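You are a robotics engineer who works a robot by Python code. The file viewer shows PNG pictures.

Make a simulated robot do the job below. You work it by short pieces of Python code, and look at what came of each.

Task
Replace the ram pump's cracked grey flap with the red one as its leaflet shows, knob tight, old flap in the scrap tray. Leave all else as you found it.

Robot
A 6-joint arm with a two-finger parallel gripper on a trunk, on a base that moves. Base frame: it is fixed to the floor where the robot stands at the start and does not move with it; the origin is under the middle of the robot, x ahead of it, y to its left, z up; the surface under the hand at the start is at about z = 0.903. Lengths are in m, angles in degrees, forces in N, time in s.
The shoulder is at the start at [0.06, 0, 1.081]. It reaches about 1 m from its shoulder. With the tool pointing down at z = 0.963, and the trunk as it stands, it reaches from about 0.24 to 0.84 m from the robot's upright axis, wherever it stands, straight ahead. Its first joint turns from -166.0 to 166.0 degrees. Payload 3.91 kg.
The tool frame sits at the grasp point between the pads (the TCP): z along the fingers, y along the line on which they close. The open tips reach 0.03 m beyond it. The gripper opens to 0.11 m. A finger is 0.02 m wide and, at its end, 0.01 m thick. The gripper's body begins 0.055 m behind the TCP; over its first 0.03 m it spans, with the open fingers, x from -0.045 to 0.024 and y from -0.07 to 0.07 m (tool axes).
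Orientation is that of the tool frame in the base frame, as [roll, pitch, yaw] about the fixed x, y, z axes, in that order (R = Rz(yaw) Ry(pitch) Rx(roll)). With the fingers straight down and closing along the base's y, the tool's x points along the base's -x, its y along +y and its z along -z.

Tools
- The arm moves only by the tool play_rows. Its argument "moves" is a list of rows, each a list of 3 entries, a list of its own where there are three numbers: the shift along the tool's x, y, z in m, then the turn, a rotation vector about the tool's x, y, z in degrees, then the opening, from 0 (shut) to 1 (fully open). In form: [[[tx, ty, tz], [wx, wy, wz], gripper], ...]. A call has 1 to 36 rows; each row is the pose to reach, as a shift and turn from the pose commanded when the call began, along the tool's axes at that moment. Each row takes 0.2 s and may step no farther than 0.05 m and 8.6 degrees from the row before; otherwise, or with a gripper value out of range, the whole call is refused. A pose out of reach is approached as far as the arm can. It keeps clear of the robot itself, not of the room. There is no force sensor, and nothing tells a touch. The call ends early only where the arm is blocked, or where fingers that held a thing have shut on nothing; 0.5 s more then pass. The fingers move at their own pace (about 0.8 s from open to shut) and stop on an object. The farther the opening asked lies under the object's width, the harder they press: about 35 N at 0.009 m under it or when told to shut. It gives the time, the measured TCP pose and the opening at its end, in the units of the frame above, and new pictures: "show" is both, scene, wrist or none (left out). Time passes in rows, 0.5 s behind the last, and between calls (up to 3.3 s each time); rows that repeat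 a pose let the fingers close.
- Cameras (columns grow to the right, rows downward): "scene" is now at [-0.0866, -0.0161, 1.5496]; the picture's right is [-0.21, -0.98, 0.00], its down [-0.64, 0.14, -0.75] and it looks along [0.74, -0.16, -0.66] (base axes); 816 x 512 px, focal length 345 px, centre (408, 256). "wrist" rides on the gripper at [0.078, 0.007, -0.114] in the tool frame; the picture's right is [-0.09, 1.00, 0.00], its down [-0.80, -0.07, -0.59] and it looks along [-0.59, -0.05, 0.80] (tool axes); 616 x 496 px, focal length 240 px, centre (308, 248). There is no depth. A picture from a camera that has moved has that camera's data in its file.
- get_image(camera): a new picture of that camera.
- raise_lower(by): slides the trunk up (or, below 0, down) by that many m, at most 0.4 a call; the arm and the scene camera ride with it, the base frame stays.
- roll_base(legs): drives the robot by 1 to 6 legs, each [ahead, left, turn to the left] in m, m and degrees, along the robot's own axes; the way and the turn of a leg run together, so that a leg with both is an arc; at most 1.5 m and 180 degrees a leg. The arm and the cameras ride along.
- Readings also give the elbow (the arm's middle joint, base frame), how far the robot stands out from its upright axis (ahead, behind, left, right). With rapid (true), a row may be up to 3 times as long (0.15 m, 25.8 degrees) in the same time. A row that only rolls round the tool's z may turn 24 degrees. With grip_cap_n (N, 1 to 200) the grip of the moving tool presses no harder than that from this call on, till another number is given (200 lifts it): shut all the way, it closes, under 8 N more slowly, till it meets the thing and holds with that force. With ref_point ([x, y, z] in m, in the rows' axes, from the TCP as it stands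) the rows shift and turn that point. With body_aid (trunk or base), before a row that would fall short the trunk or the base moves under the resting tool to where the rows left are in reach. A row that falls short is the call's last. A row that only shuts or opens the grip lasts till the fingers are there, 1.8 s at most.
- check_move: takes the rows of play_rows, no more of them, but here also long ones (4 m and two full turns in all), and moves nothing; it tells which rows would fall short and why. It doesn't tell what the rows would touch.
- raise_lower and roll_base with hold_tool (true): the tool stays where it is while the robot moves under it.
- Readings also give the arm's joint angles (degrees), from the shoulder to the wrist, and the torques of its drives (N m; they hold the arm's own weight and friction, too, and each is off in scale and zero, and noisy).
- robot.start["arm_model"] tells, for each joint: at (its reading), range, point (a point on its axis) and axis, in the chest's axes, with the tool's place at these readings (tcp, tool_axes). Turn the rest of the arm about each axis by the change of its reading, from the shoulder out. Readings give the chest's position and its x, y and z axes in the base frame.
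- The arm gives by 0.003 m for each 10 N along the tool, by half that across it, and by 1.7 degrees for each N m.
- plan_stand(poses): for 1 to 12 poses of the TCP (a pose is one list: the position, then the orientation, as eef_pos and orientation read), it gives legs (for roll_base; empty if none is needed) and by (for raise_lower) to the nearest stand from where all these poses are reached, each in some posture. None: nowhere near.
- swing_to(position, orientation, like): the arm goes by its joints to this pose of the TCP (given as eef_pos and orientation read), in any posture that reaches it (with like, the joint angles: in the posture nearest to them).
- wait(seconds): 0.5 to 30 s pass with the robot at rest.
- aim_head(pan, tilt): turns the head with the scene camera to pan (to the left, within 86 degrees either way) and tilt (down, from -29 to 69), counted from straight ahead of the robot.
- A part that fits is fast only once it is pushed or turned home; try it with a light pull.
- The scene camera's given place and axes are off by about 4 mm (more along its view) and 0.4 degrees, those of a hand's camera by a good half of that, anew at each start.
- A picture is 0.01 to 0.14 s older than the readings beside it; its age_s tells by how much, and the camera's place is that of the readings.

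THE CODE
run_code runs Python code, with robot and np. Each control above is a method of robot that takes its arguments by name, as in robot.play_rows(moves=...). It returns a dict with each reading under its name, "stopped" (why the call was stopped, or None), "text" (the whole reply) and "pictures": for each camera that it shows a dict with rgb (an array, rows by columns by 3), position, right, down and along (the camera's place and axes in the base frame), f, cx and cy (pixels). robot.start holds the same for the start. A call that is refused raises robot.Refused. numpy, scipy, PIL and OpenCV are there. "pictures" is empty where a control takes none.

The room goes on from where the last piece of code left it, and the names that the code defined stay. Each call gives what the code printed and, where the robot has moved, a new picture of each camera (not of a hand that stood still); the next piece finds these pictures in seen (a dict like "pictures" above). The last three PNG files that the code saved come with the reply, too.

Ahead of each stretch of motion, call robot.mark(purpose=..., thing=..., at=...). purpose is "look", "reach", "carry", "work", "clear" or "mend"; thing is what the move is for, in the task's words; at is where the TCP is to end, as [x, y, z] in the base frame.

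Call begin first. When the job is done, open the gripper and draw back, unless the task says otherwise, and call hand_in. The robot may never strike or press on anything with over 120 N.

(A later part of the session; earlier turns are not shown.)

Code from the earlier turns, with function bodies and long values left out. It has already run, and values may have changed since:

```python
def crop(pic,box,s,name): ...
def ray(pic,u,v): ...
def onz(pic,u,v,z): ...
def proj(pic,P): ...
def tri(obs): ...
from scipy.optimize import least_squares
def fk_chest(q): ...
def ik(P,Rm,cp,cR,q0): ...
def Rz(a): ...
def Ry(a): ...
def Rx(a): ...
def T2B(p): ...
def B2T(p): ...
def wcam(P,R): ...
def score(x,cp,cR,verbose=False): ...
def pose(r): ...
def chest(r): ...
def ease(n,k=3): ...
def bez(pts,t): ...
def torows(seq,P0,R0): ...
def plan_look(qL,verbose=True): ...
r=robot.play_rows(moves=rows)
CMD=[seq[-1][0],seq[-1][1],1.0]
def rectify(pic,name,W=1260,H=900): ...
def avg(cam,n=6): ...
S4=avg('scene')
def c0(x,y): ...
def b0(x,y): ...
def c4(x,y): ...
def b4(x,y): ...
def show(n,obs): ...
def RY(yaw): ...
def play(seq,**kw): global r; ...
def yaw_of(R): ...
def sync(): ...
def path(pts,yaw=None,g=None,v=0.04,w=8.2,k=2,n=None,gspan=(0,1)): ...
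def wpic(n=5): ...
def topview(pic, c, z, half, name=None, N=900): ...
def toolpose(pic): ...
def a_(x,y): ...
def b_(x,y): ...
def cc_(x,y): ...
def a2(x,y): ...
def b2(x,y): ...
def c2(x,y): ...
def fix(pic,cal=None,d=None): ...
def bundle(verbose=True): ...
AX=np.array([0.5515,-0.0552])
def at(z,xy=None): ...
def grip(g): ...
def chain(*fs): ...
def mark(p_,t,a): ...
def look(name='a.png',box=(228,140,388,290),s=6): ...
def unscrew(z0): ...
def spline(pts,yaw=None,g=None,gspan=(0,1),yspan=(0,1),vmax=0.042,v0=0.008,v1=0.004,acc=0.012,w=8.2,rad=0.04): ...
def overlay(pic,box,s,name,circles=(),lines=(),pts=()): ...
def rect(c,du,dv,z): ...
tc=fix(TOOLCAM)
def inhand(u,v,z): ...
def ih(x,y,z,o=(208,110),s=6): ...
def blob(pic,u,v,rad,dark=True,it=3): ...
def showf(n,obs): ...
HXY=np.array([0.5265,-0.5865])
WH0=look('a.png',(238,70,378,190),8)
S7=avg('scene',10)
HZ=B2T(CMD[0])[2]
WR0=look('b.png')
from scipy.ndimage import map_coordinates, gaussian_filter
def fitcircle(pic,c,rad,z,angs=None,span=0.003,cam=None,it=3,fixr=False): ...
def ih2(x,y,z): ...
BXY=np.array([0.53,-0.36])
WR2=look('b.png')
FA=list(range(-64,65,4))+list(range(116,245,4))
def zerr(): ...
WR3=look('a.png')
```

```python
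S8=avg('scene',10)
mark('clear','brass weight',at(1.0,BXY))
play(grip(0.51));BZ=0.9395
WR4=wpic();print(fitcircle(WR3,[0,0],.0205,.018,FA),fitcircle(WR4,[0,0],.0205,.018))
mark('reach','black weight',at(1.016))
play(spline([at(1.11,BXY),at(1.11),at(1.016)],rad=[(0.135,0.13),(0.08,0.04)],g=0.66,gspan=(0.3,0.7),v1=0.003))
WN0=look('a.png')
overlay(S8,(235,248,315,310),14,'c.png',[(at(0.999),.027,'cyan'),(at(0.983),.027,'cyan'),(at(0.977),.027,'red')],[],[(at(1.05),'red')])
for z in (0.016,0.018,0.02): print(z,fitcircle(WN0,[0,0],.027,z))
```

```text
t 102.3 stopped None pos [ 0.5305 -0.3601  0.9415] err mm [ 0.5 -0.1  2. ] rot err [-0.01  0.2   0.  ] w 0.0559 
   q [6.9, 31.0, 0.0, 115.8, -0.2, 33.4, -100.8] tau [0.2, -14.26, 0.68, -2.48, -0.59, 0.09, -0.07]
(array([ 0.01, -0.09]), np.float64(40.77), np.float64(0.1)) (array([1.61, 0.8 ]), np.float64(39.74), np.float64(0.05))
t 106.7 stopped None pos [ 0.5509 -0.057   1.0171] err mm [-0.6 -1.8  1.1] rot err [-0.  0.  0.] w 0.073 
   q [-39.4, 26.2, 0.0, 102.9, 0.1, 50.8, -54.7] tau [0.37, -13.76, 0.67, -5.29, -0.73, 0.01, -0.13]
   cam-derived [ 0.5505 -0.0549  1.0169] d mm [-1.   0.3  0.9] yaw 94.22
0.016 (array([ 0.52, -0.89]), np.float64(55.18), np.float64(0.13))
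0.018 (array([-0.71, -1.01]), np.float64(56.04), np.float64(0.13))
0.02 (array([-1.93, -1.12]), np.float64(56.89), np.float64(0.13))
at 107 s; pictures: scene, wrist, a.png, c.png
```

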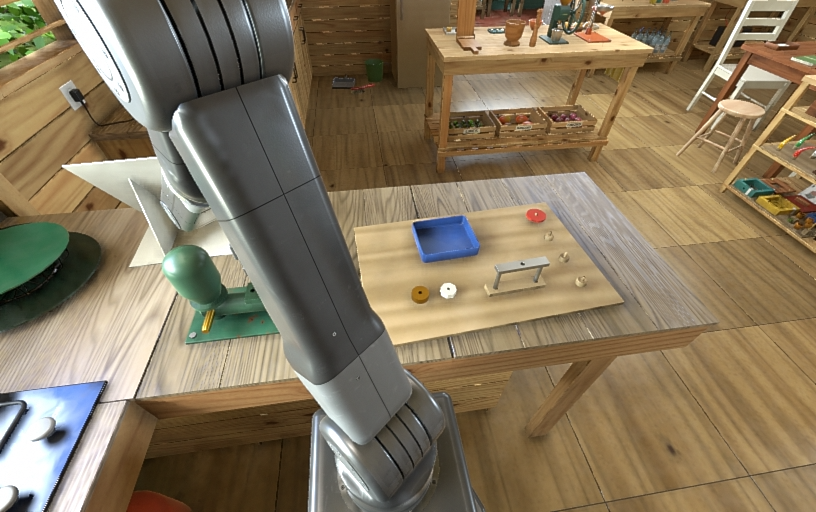

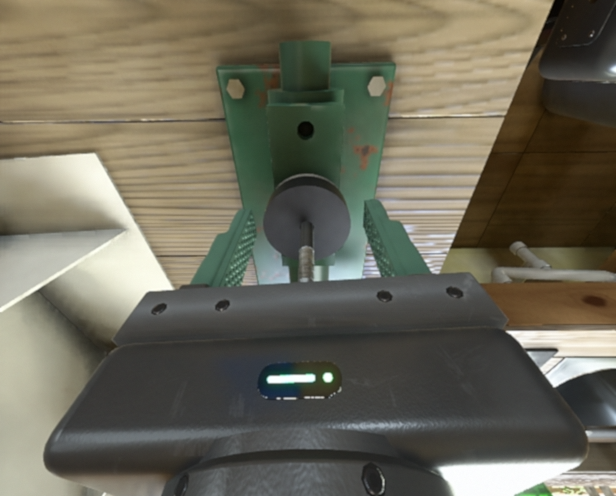

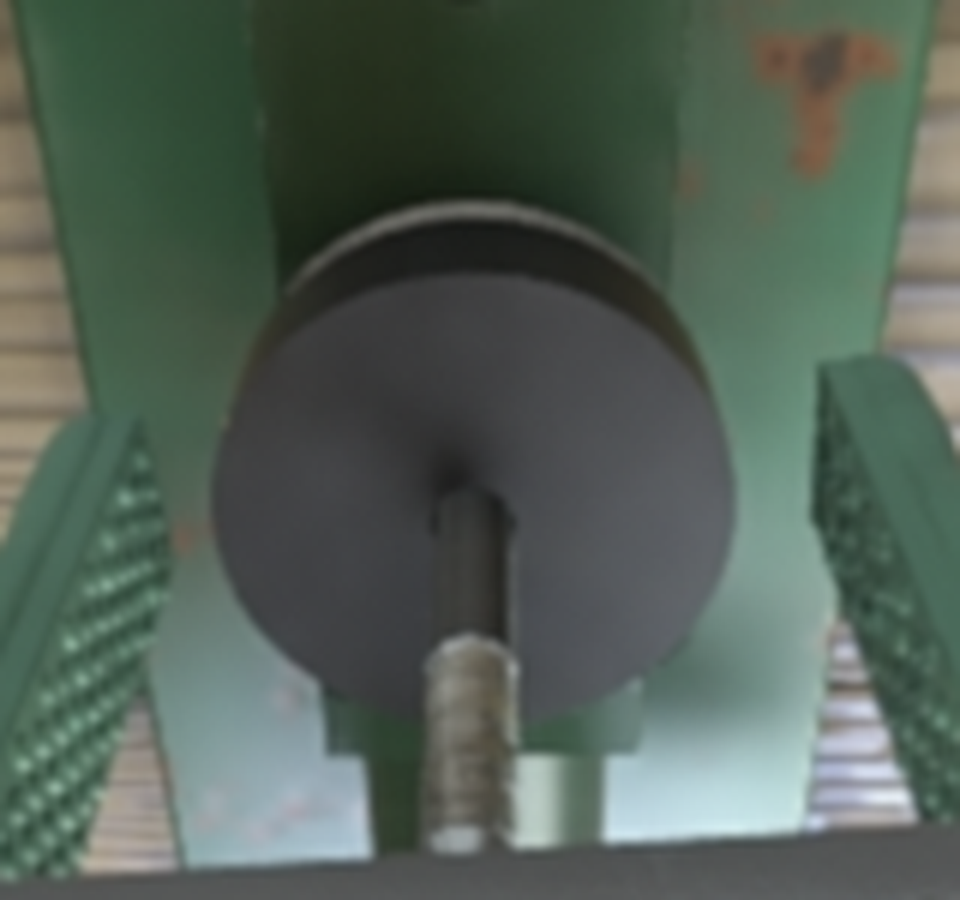

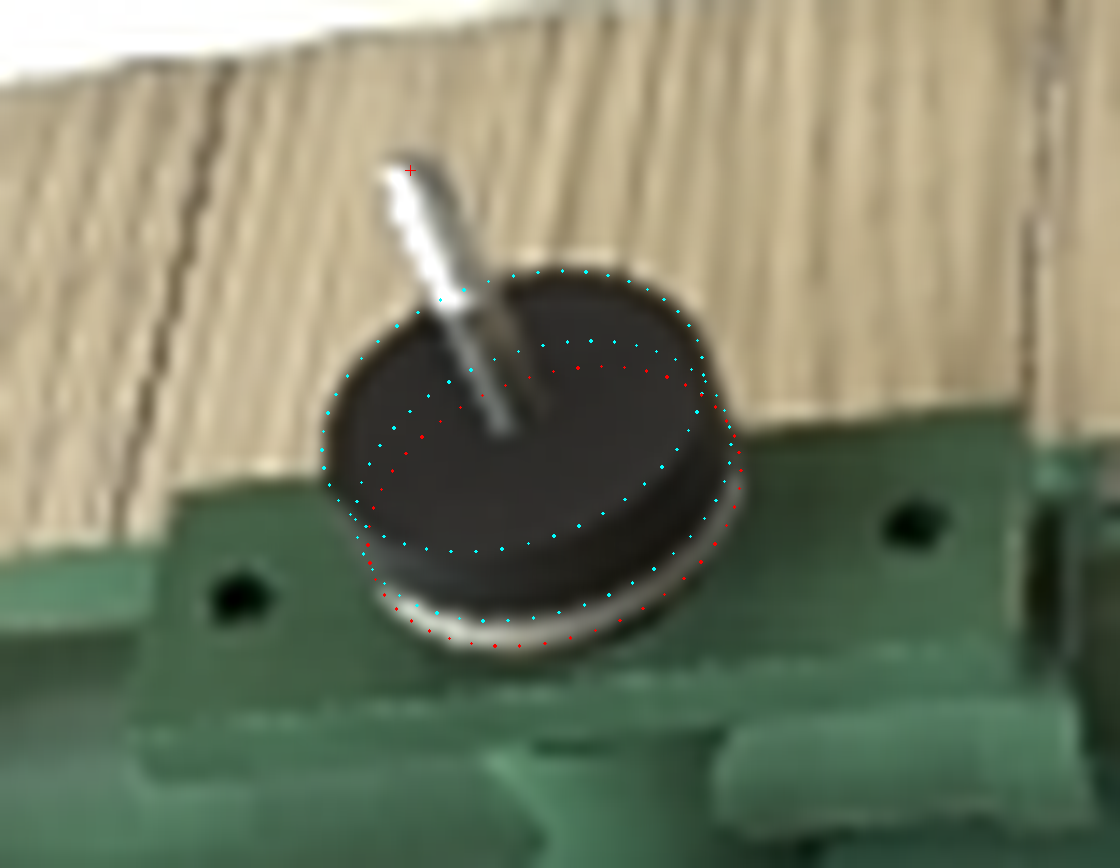

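```python
for z in (0.031,0.033,0.035): print(z,ih2(475,218,z))
for z in (0.037,0.039,0.041): print(z,ih2(475,200,z))
print(ih2(475,272,.017))
play(chain(lambda:path([at(1.016,AX+[0.0005,0])],n=1),lambda:grip(0.)))
WN1=look('a.png')
NXY=np.array([0.53,-0.29])
mark('carry','black weight',at(0.937,NXY))
play(spline([at(1.10)],vmax=0.016,v0=0.004,v1=0.008,acc=0.006))
WN2=look('b.png')
print(fitcircle(WN1,[0,0],.0278,.017,FA),fitcircle(WN2,[0,0],.0278,.017,FA),fitcircle(WN2,[0,0],.0045,.017,span=.002))
```

```text
0.031 [0.0279 0.0015 0.031 ]
0.033 [0.0272 0.0015 0.033 ]
0.035 [0.0265 0.0014 0.035 ]
0.037 [0.0277 0.0015 0.037 ]
0.039 [0.027  0.0014 0.039 ]
0.041 [0.0263 0.0013 0.041 ]
[0.0277 0.0016 0.017 ]
t 108.1 stopped None pos [ 0.5502 -0.0541  1.0178] err mm [-1.8  1.1  1.8] rot err [-0.11  0.19 -0.  ] w 0.0538 
   q [-39.5, 26.3, 0.0, 102.6, 0.1, 51.2, -54.7] tau [0.76, -13.83, 0.81, -5.07, -0.95, 0.04, -0.14]
   cam-derived [ 0.5516 -0.0552  1.0165] d mm [-0.4 -0.   0.5] yaw 94.2
t 109.9 stopped None pos [ 0.5493 -0.0556  1.1008] err mm [-2.2 -0.4  0.8] rot err [-0.11  0.19 -0.  ] w 0.0538 
   q [-39.4, 18.4, 0.0, 96.7, 0.0, 65.1, -54.7] tau [0.29, -13.99, 0.58, -7.94, -1.02, 0.14, -0.1]
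   cam-derived [ 0.5504 -0.0566  1.101 ] d mm [-1.1 -1.4  1. ] yaw 94.07
(array([0.69, 0.08]), np.float64(55.68), np.float64(0.15)) (array([0.59, 0.01]), np.float64(55.9), np.float64(0.14)) (array([ 0.57, -0.  ]), np.float64(8.26), np.float64(0.06))
at 110 s; pictures: scene, wrist, a.png, b.png
```

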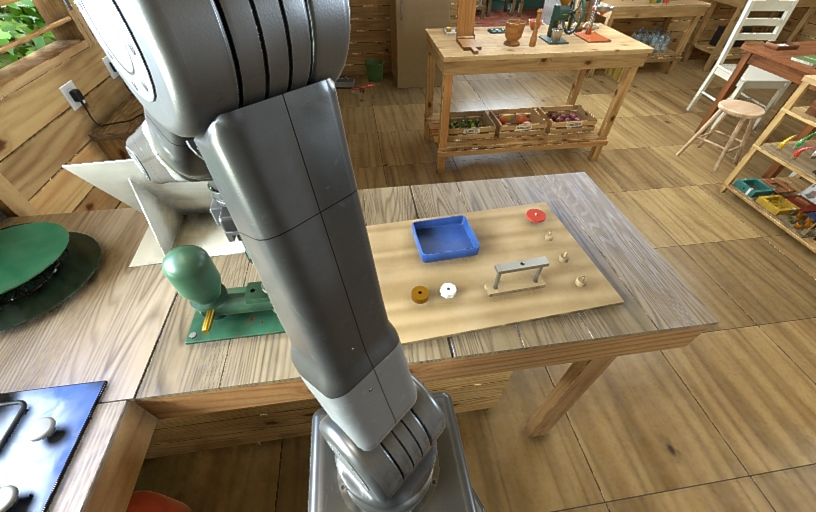

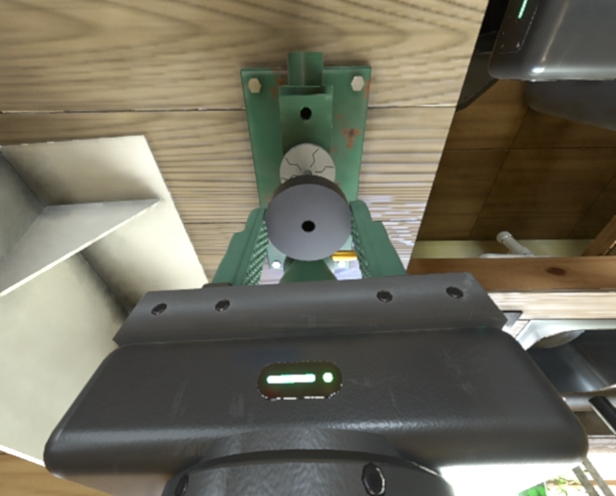

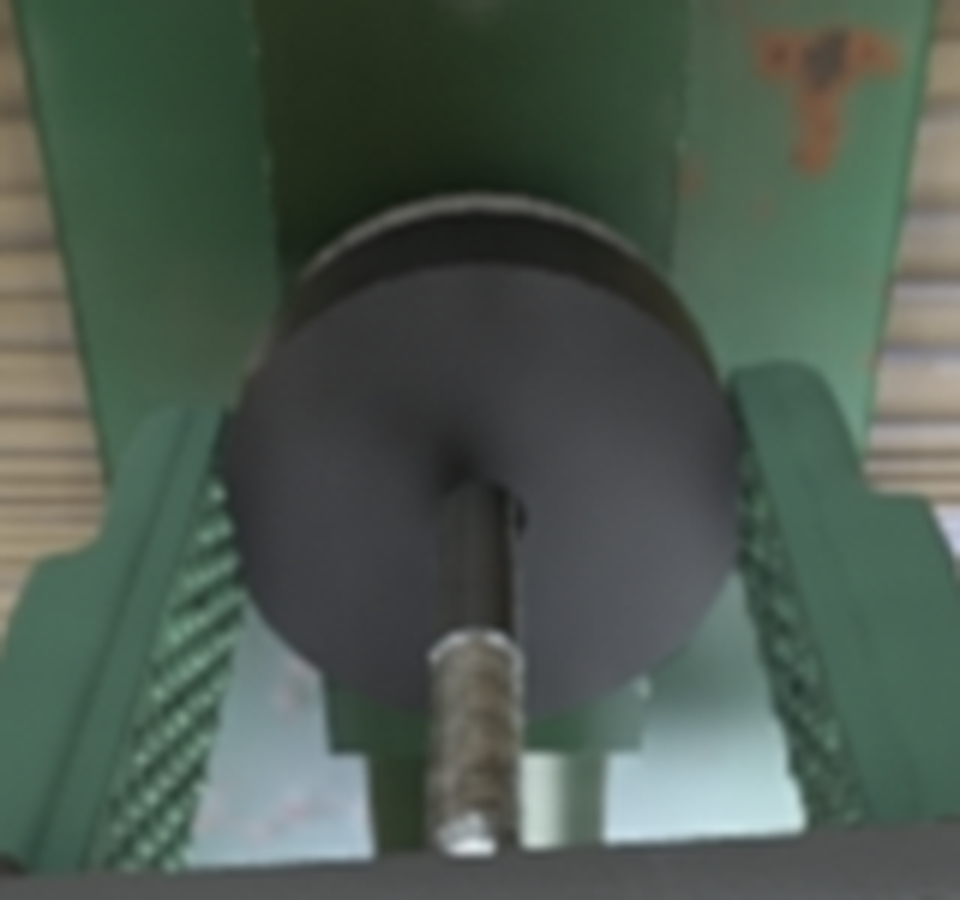

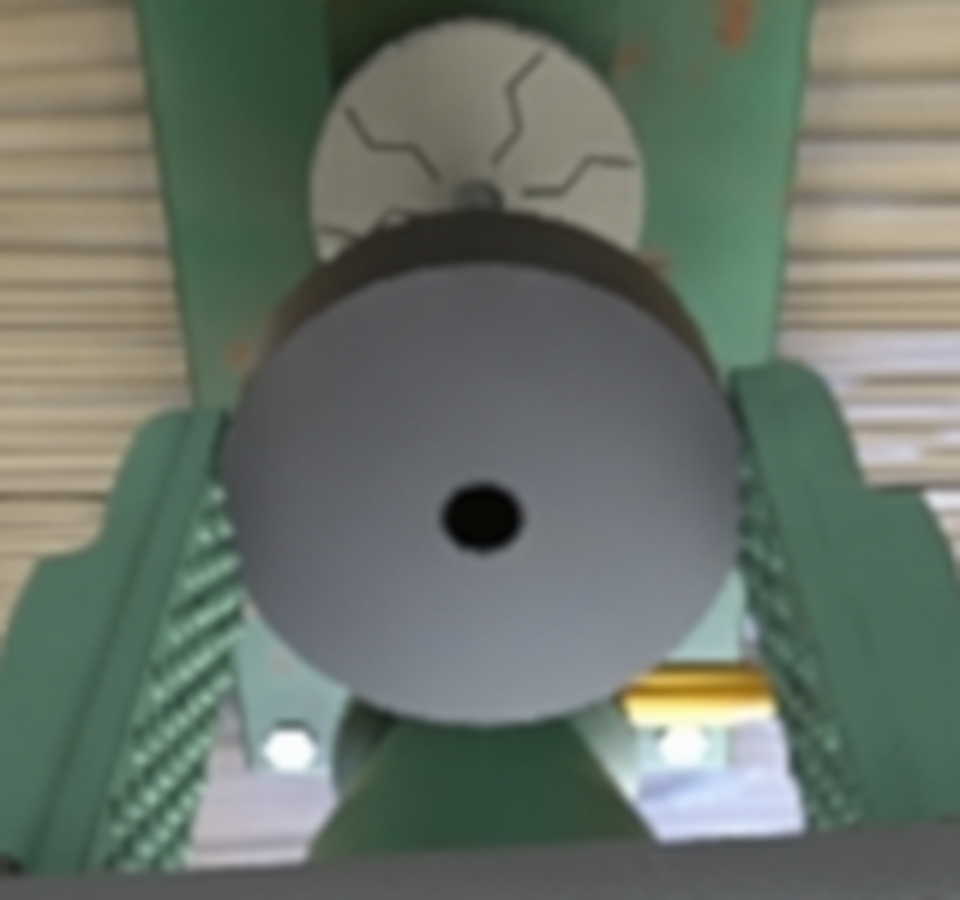

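```python
NZ=0.935
play(spline([at(1.103,NXY),at(NZ,NXY)],rad=[(0.14,0.13)],v1=0.002))
print(zerr())
WN3=look('a.png')
S9=avg('scene',10)
overlay(S9,(235,248,315,310),14,'c.png',[(at(0.986),.028,'cyan'),(at(0.980),.028,'red')],[],[(at(1.05),'red')])
```

```text
t 112.8 stopped None pos [ 0.5311 -0.2915  0.9399] err mm [ 1.1 -1.5  4.9] rot err [-0.11  0.09 -0.  ] w 0.0537 
   q [-5.3, 30.3, 0.0, 118.1, -0.2, 31.7, -88.6] tau [0.15, -10.94, 0.42, -0.66, -0.33, 0.19, -0.09]
0.004061178691507905
   cam-derived [ 0.5306 -0.2912  0.9382] d mm [ 0.6 -1.2  3.2] yaw 94.11
at 113 s; pictures: scene, wrist, a.png, c.png
```

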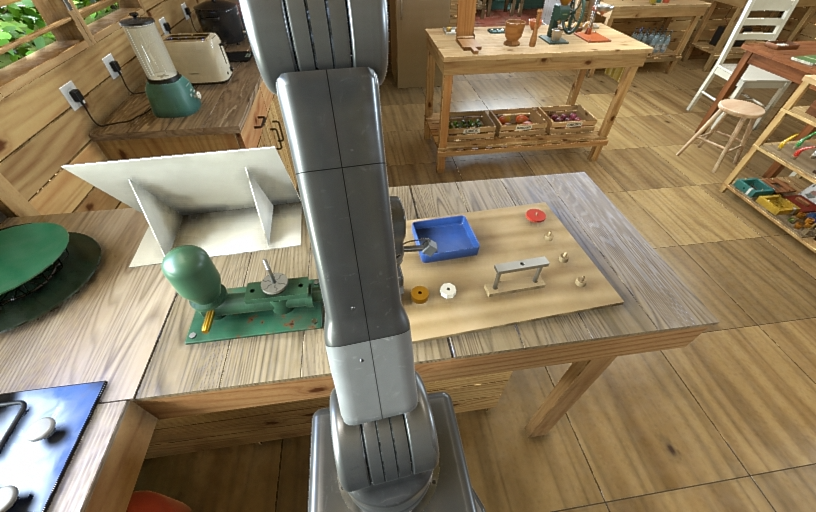

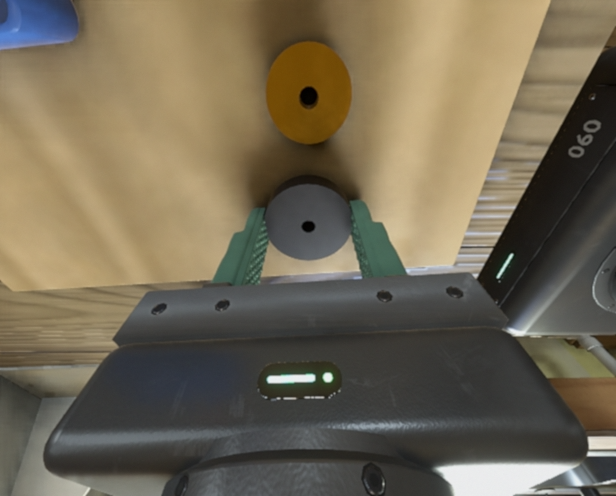

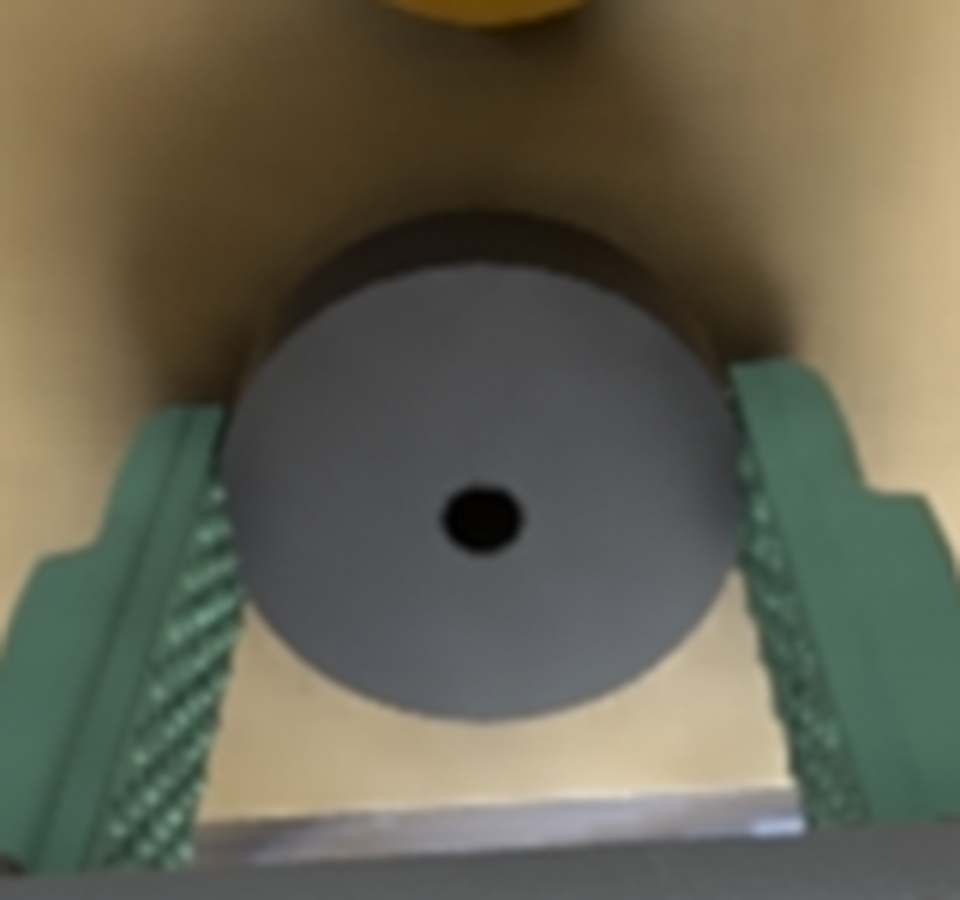

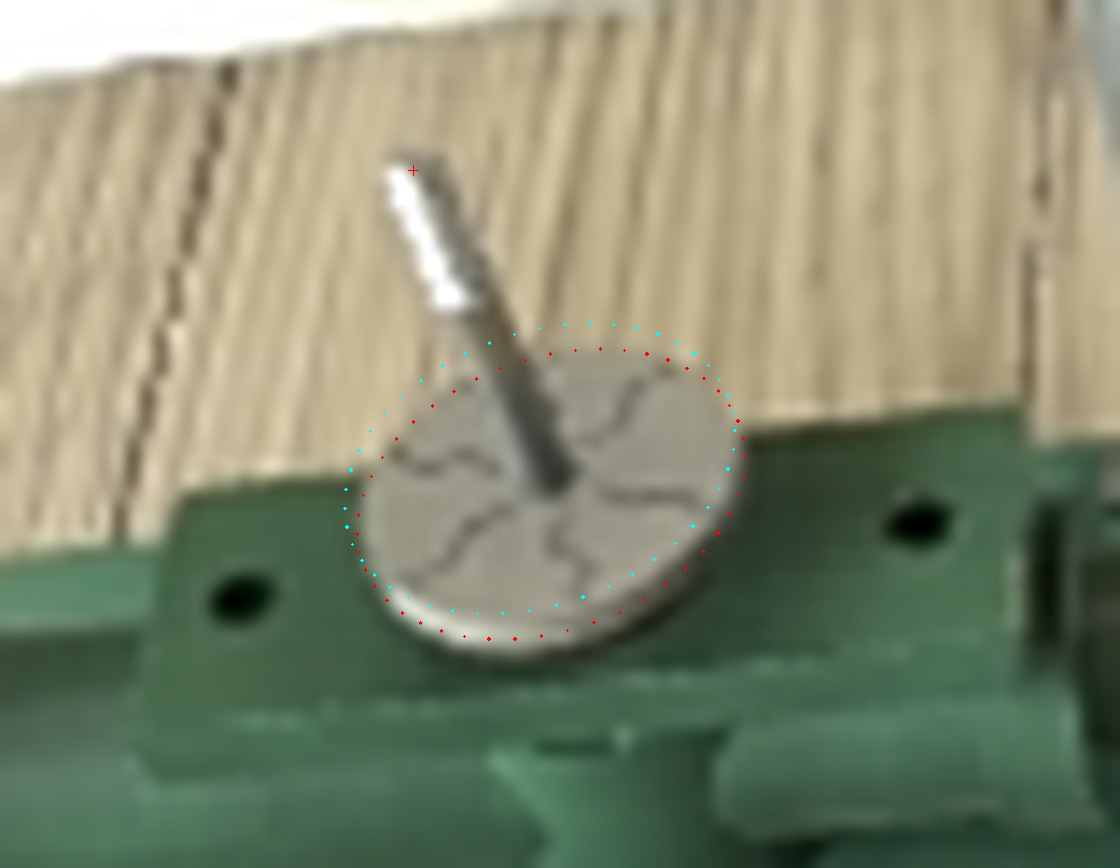

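```python
NZ=0.938
mark('clear','black weight',at(1.0,NXY))
play(chain(lambda:path([at(NZ,NXY)],n=1),lambda:grip(0.66)))
WN4=wpic();print(fitcircle(WN3,[0,0],.0278,.017,FA),fitcircle(WN4,[0,0],.0278,.017))
AXR=AX+[0.0007,-0.0002]
mark('reach','cracked grey flap',at(1.003))
play(spline([at(1.11,NXY),at(1.11,AXR),at(1.003,AXR)],rad=[(0.135,0.10),(0.07,0.04)],v1=0.003))
WG0=look('a.png')
for z in (0.019,0.021,0.023): print(z,fitcircle(WG0,[0,0],.028,z))
```

```text
t 113.7 stopped None pos [ 0.5306 -0.2913  0.9394] err mm [ 0.6 -1.3  1.4] rot err [-0.11  0.19 -0.  ] w 0.0727 
   q [-5.3, 30.3, 0.0, 118.2, -0.2, 31.6, -88.6] tau [-0.05, -13.37, 0.53, -2.49, -0.58, 0.08, -0.12]
(array([ 0.65, -0.03]), np.float64(55.71), np.float64(0.06)) (array([ 0.51, -0.47]), np.float64(55.94), np.float64(0.09))
t 117.2 stopped None pos [ 0.5515 -0.0569  1.0039] err mm [-0.7 -1.5  0.9] rot err [-0.21  0.19 -0.  ] w 0.0727 
   q [-39.3, 27.8, 0.0, 103.5, 0.0, 49.0, -54.8] tau [-0.3, -15.07, 0.62, -4.98, -0.81, 0.03, -0.08]
   cam-derived [ 0.5525 -0.0562  1.0027] d mm [ 0.3 -0.8 -0.3] yaw 94.07
0.019 (array([-0.47,  0.37]), np.float64(53.42), np.float64(0.19))
0.021 (array([-0.66,  0.02]), np.float64(55.55), np.float64(0.48))
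0.023 (array([-2.89,  0.19]), np.float64(55.04), np.float64(0.2))
at 117 s; pictures: scene, wrist, a.png
```

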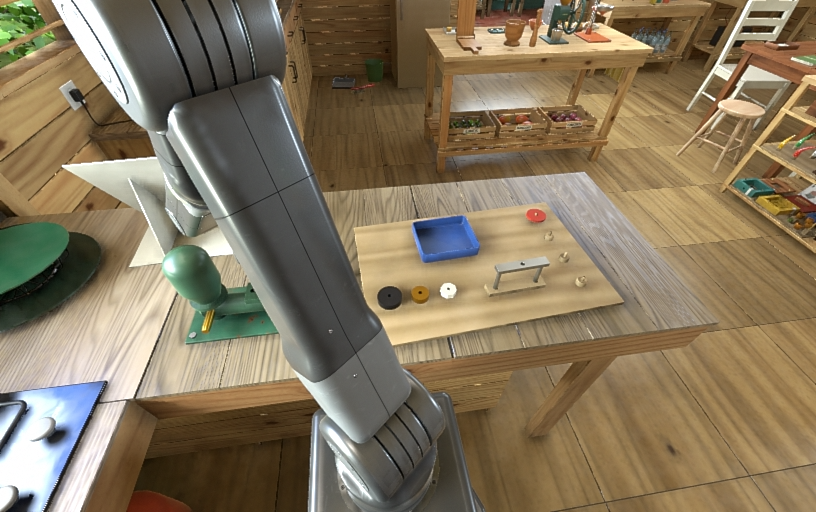

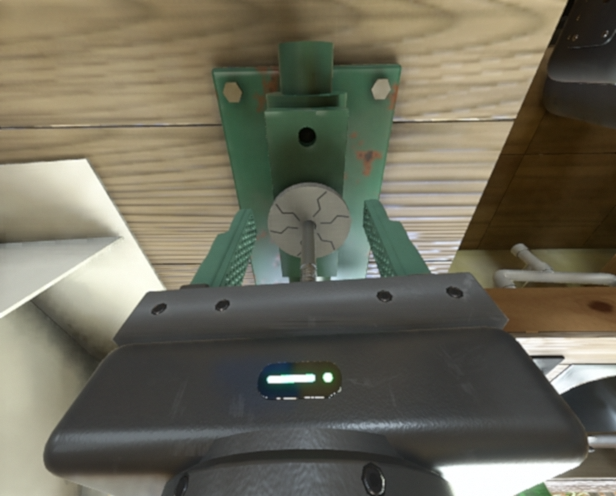

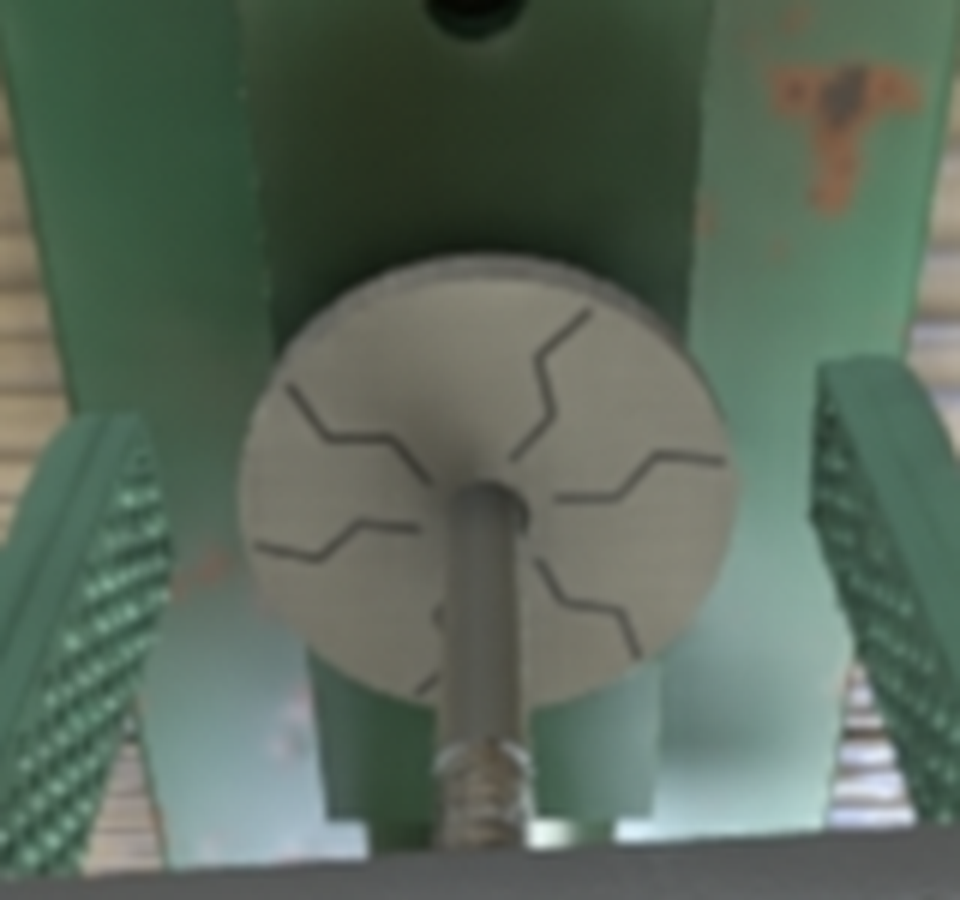

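```python
play(chain(lambda:path([at(1.005,AXR)],n=1),lambda:grip(0.)))
WG1=look('a.png')
TXY=np.array([0.705,-0.457])
mark('carry','cracked grey flap',at(0.943,TXY))
play(spline([at(1.10)],vmax=0.016,v0=0.004,v1=0.008,acc=0.006))
WG2=look('a.png')
def rrect(c,du,dv,z,a): return [list(np.r_[c,z]+Rz(a)@[i*du,j*dv,0]) for i,j in[(-1,-1),(1,-1),(1,1),(-1,1),(-1,-1)]]
TL=[(rrect(TXY,.06,.073,.932,4),'yellow'),(rrect(TXY,.055,.068,.909,4),'red')]
overlay(S4,(400,205,495,275),11,'b.png',[],TL);overlay(WH0,(80,190,260,310),6,'c.png',[],TL)
```

```text
t 118.7 stopped None pos [ 0.5512 -0.0576  1.0058] err mm [-1.  -2.2  0.8] rot err [0.08 0.31 0.  ] w 0.0509 
   q [-39.1, 27.5, 0.0, 103.3, 0.3, 49.3, -55.1] tau [0.23, -14.12, 0.45, -5.01, -0.79, 0.08, -0.14]
   cam-derived [ 0.5511 -0.056   1.0064] d mm [-1.1 -0.6  1.4] yaw 94.1
t 120.7 stopped None pos [ 0.551  -0.0562  1.1   ] err mm [-0.5 -1.   0. ] rot err [-0.01  0.1   0.  ] w 0.0509 
   q [-39.3, 18.5, 0.0, 96.8, 0.0, 64.8, -54.7] tau [0.06, -12.85, 0.5, -7.05, -0.98, 0.17, -0.1]
   cam-derived [ 0.549  -0.0551  1.0995] d mm [-2.5  0.1 -0.5] yaw 94.11
at 121 s; pictures: scene, wrist, a.png, b.png, c.png
```

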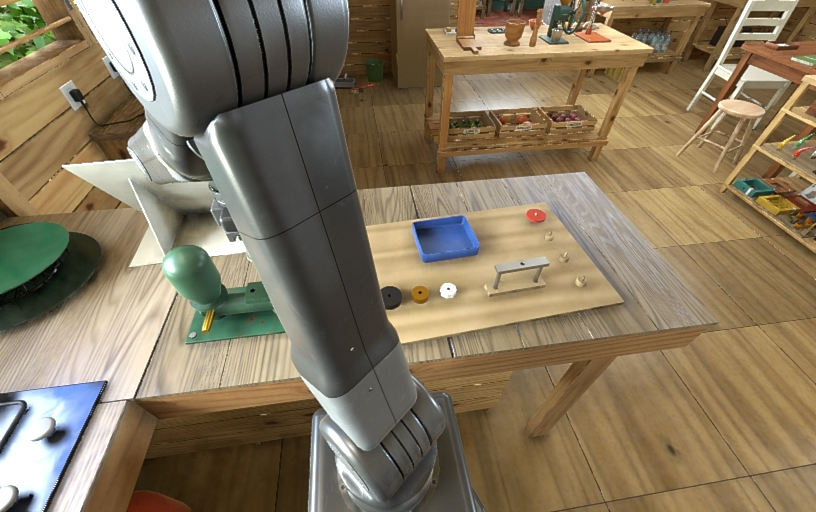

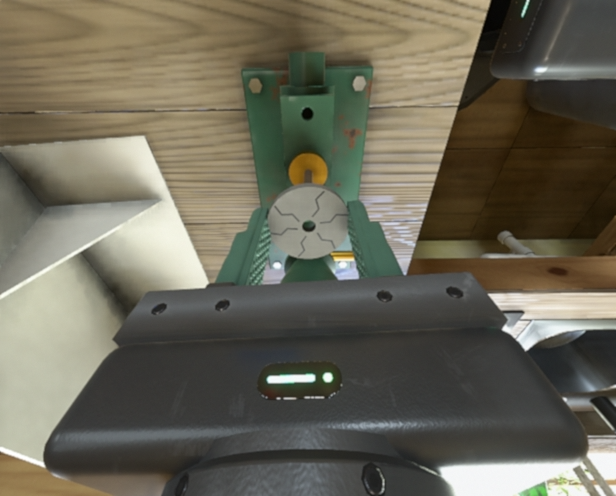

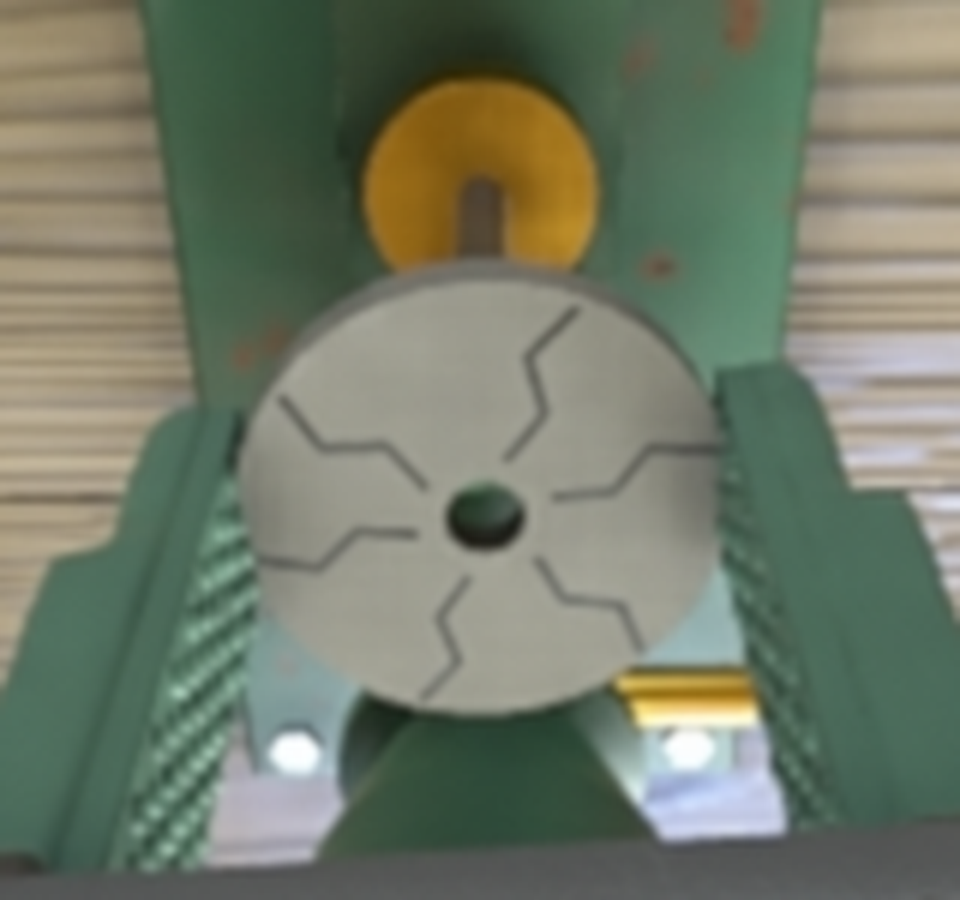

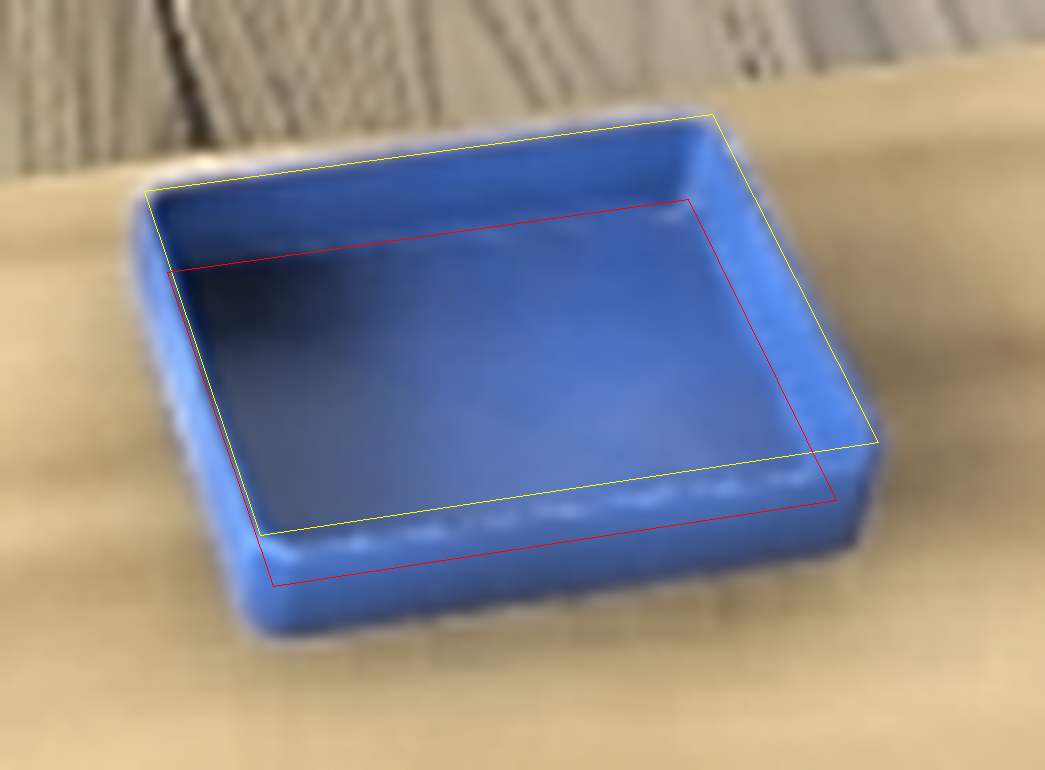

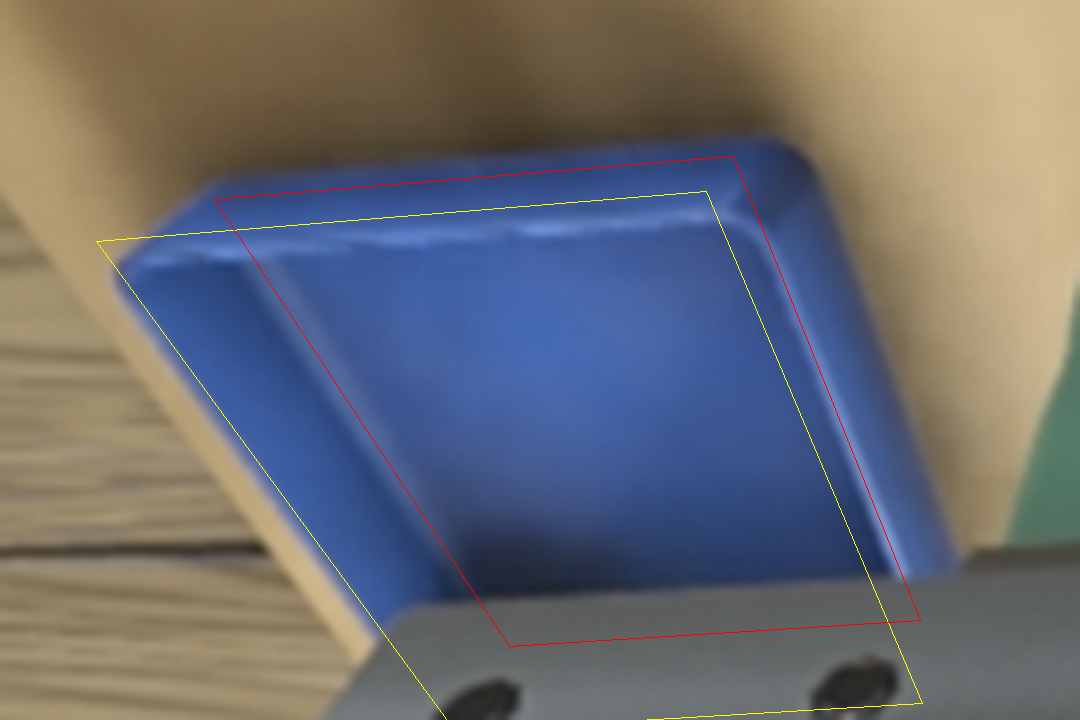

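```python
TXY=np.array([0.700,-0.454])
mark('carry','cracked grey flap',at(0.9415,TXY))
play(spline([at(1.103,TXY),at(0.9415,TXY)],rad=[(0.25,0.11)],v1=0.002))
print(zerr())
mark('clear','cracked grey flap',at(1.01,TXY))
play(grip(0.62))
WT=look('a.png',(158,90,458,290),4)
RXY=np.array([0.758,-0.732])
mark('reach','red flap',at(0.946,RXY))
play(spline([at(1.025,TXY),at(1.025,RXY),at(0.985,RXY)],rad=[(0.045,0.08),(0.1,0.04)],g=0.68,gspan=(0.3,0.7),v1=0.004))
WRD=look('b.png')
S10=avg('scene',10)
```

```text
t 125.2 stopped None pos [ 0.6992 -0.454   0.9432] err mm [-0.8 -0.   1.7] rot err [-0.01  0.1   0.  ] w 0.0509 
   q [14.9, 46.6, 0.0, 82.2, 0.0, 51.2, -108.9] tau [-0.4, -22.26, 0.42, -5.33, -0.84, 0.12, -0.06]
0.0007193071478113211
t 126.0 stopped None pos [ 0.6995 -0.4541  0.9418] err mm [-0.5 -0.1  0.3] rot err [0.09 0.21 0.  ] w 0.0686 
   q [14.8, 46.6, 0.0, 82.2, 0.0, 51.3, -108.8] tau [0.27, -21.73, 0.26, -5.19, -0.84, 0.07, -0.11]
   cam-derived [ 0.6991 -0.4527  0.9416] d mm [-0.9  1.3  0.1] yaw 94.06
t 129.0 stopped None pos [ 0.7569 -0.7324  0.9838] err mm [-1.1 -0.4 -1.2] rot err [ 0. -0.  0.] w 0.0736 
   q [35.7, 66.7, 0.0, 32.3, 0.0, 80.9, -129.8] tau [-0.37, -28.64, 0.67, -8.16, -1.03, 0.02, -0.07]
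   cam-derived [ 0.7583 -0.7314  0.9826] d mm [ 0.3  0.6 -2.4] yaw 94.12
at 129 s; pictures: scene, wrist, a.png, b.png
```

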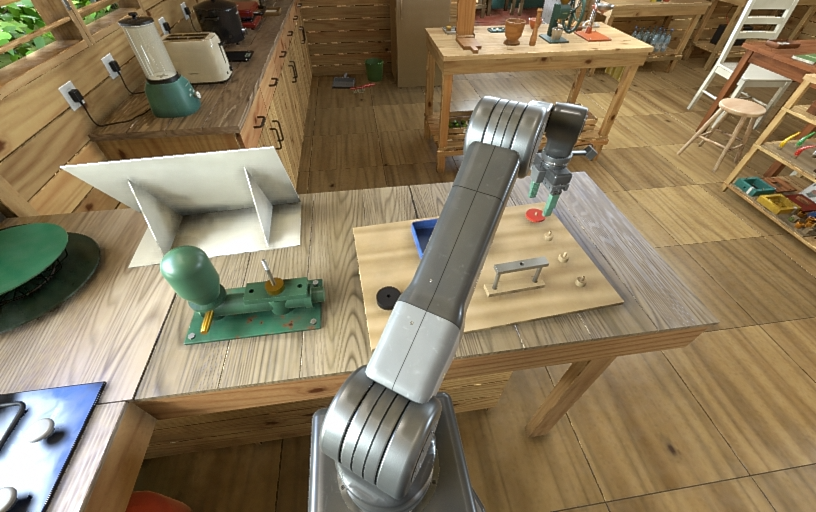

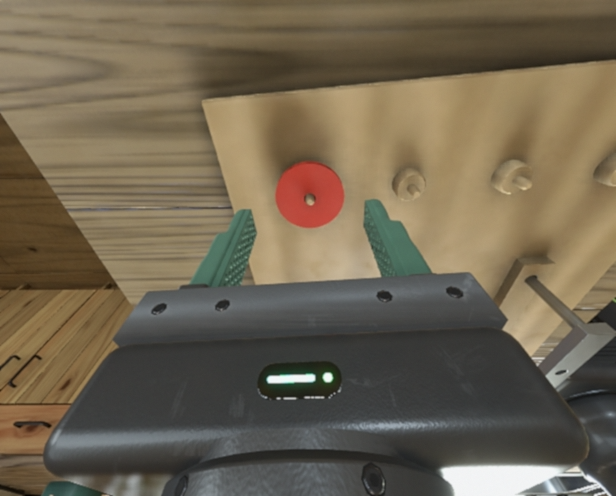

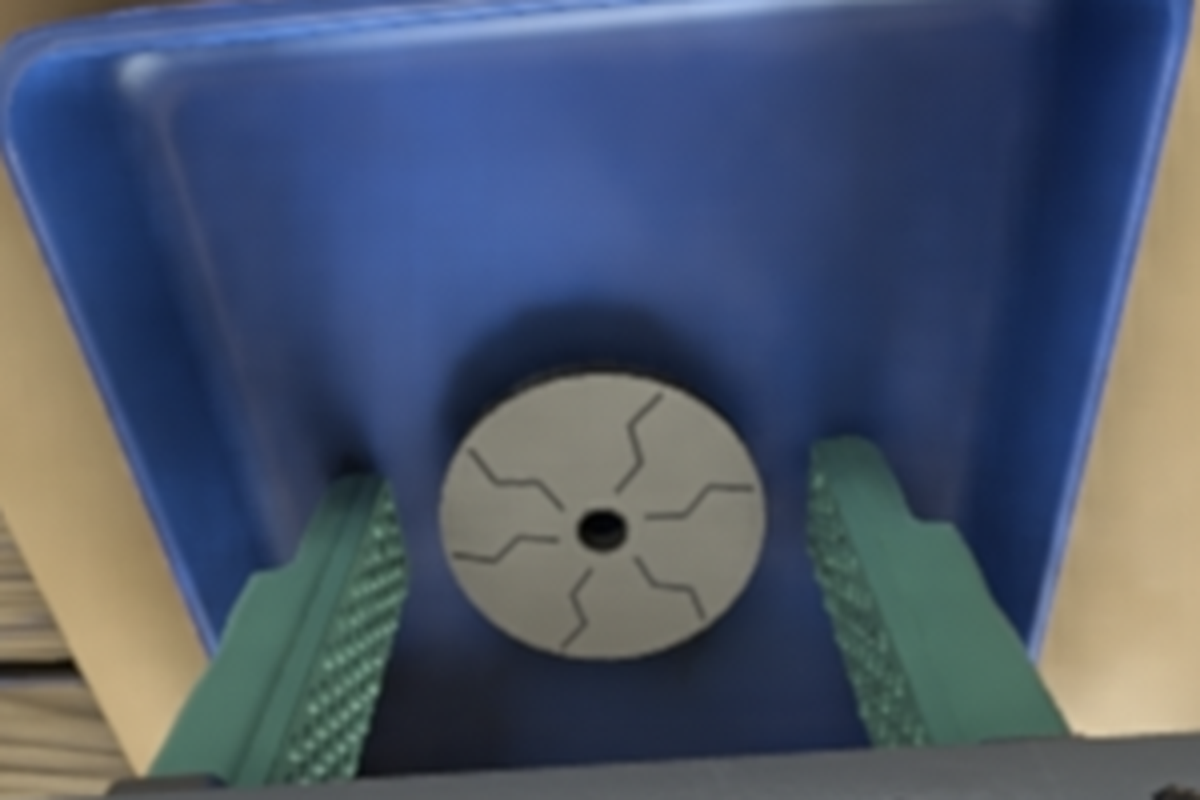

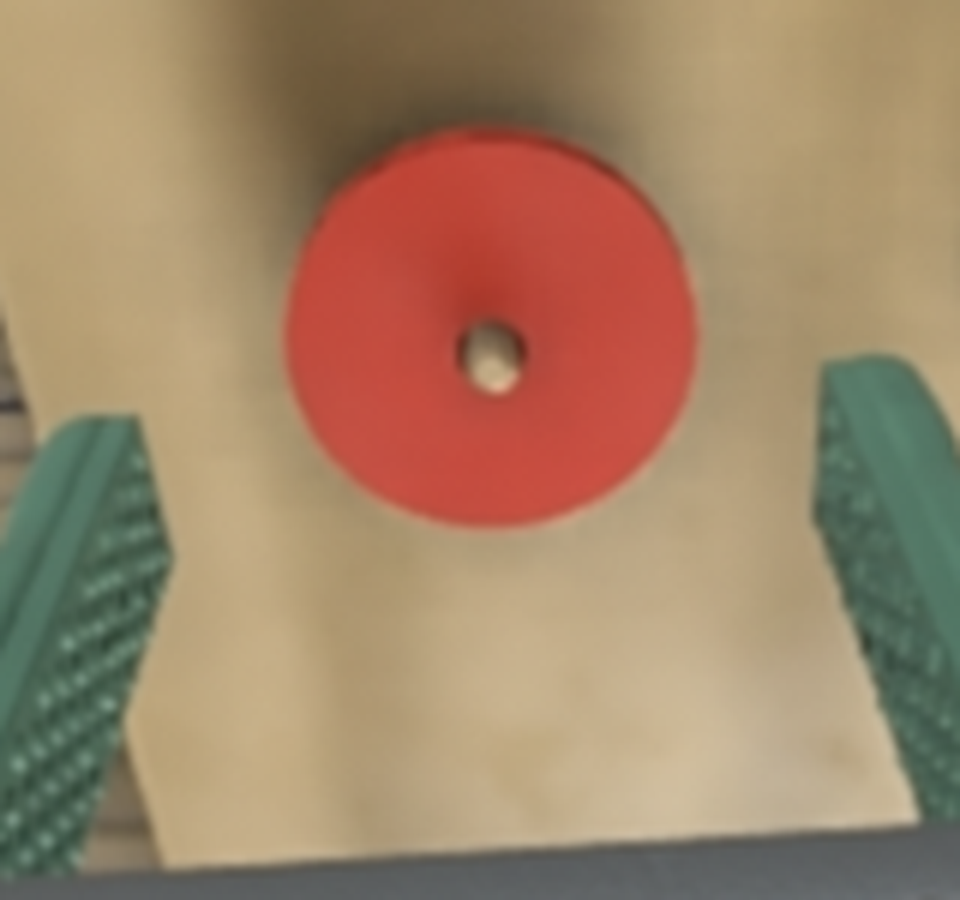

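```python
HA=list(range(72,289,4))
print('grey',[fitcircle(WG0,[0,0],.0268,z,HA) for z in (0.018,0.02)])
print('grey in hand',[fitcircle(WG2,[-.001,0],.0268,z,list(range(116,245,4))+list(range(-30,31,3)),span=.0012) for z in (0.020,0.022)])
for z in (0.052,0.056,0.060,0.064): print(z,fitcircle(WRD,inhand(228+492/6,140+352/6,z)[:2],.027,z,HA))
showf('red',[(WRD,228+492/6,140+352/6),b4(818,151),b0(753,139)])
showf('peg2',[(WRD,526,184),b4(998,378),b0(893,283)])
showf('board corner',[(WRD,202,100),b4(872,72),b0(783,103)])
crop(WRD,(380,140,560,220),7,'a.png')
```

```text
grey [(array([0.05, 0.42]), np.float64(52.9), np.float64(0.17)), (array([-1.16,  0.32]), np.float64(53.7), np.float64(0.18))]
grey in hand [(array([-1.35, -0.33]), np.float64(53.79), np.float64(0.21)), (array([-2.49, -0.37]), np.float64(54.42), np.float64(0.14))]
0.052 (array([3.28, 1.25]), np.float64(50.95), np.float64(0.08))
0.056 (array([1.42, 1.12]), np.float64(52.17), np.float64(0.1))
0.06 (array([-0.42,  1.  ]), np.float64(53.41), np.float64(0.11))
0.064 (array([-2.27,  0.87]), np.float64(54.63), np.float64(0.11))
red [ 0.7576 -0.7302  0.9208] [[-0.3, 0.3], [-0.2, -0.1], [0.3, 0.2]]
peg2 [ 0.5992 -0.7421  0.9256] [[-1.3, 0.5], [-0.2, 0.3], [0.6, -0.3]]
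board corner [ 0.8315 -0.7961  0.9031] [[-0.3, 0.6], [0.4, 0.2], [-0.2, -0.2]]
at 129 s; pictures: a.png
```

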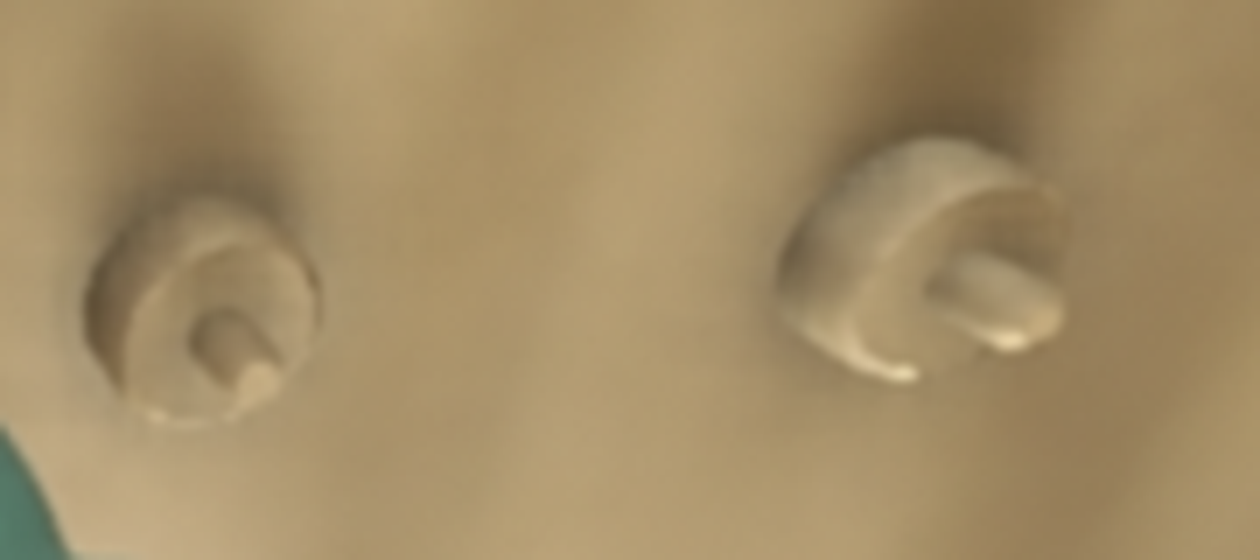

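```python
def toolshift(x,y,z=0): return B2T(CMD[0]+CMD[1]@np.array([x,y,z]))
play(spline([toolshift(-0.0009,0.001,0.041)],vmax=0.015,v1=0.003))
WRD1=look('a.png')
for z in (0.018,0.02,0.022): print(z,fitcircle(WRD1,[0,0],.027,z,HA))
```

```text
t 130.3 stopped None pos [ 0.7565 -0.7317  0.9436] err mm [-0.5 -0.5 -0.4] rot err [ 0. -0.  0.] w 0.0736 
   q [35.8, 68.8, 0.0, 34.5, 0.0, 76.5, -129.8] tau [-0.08, -29.65, 0.56, -7.45, -0.99, -0.09, -0.05]
   cam-derived [ 0.755  -0.7311  0.9436] d mm [-1.9  0.1 -0.4] yaw 94.02
0.018 (array([ 0.79, -0.46]), np.float64(52.62), np.float64(0.06))
0.02 (array([-0.41, -0.57]), np.float64(53.42), np.float64(0.06))
0.022 (array([-1.61, -0.68]), np.float64(54.23), np.float64(0.09))
at 130 s; pictures: scene, wrist, a.png
```

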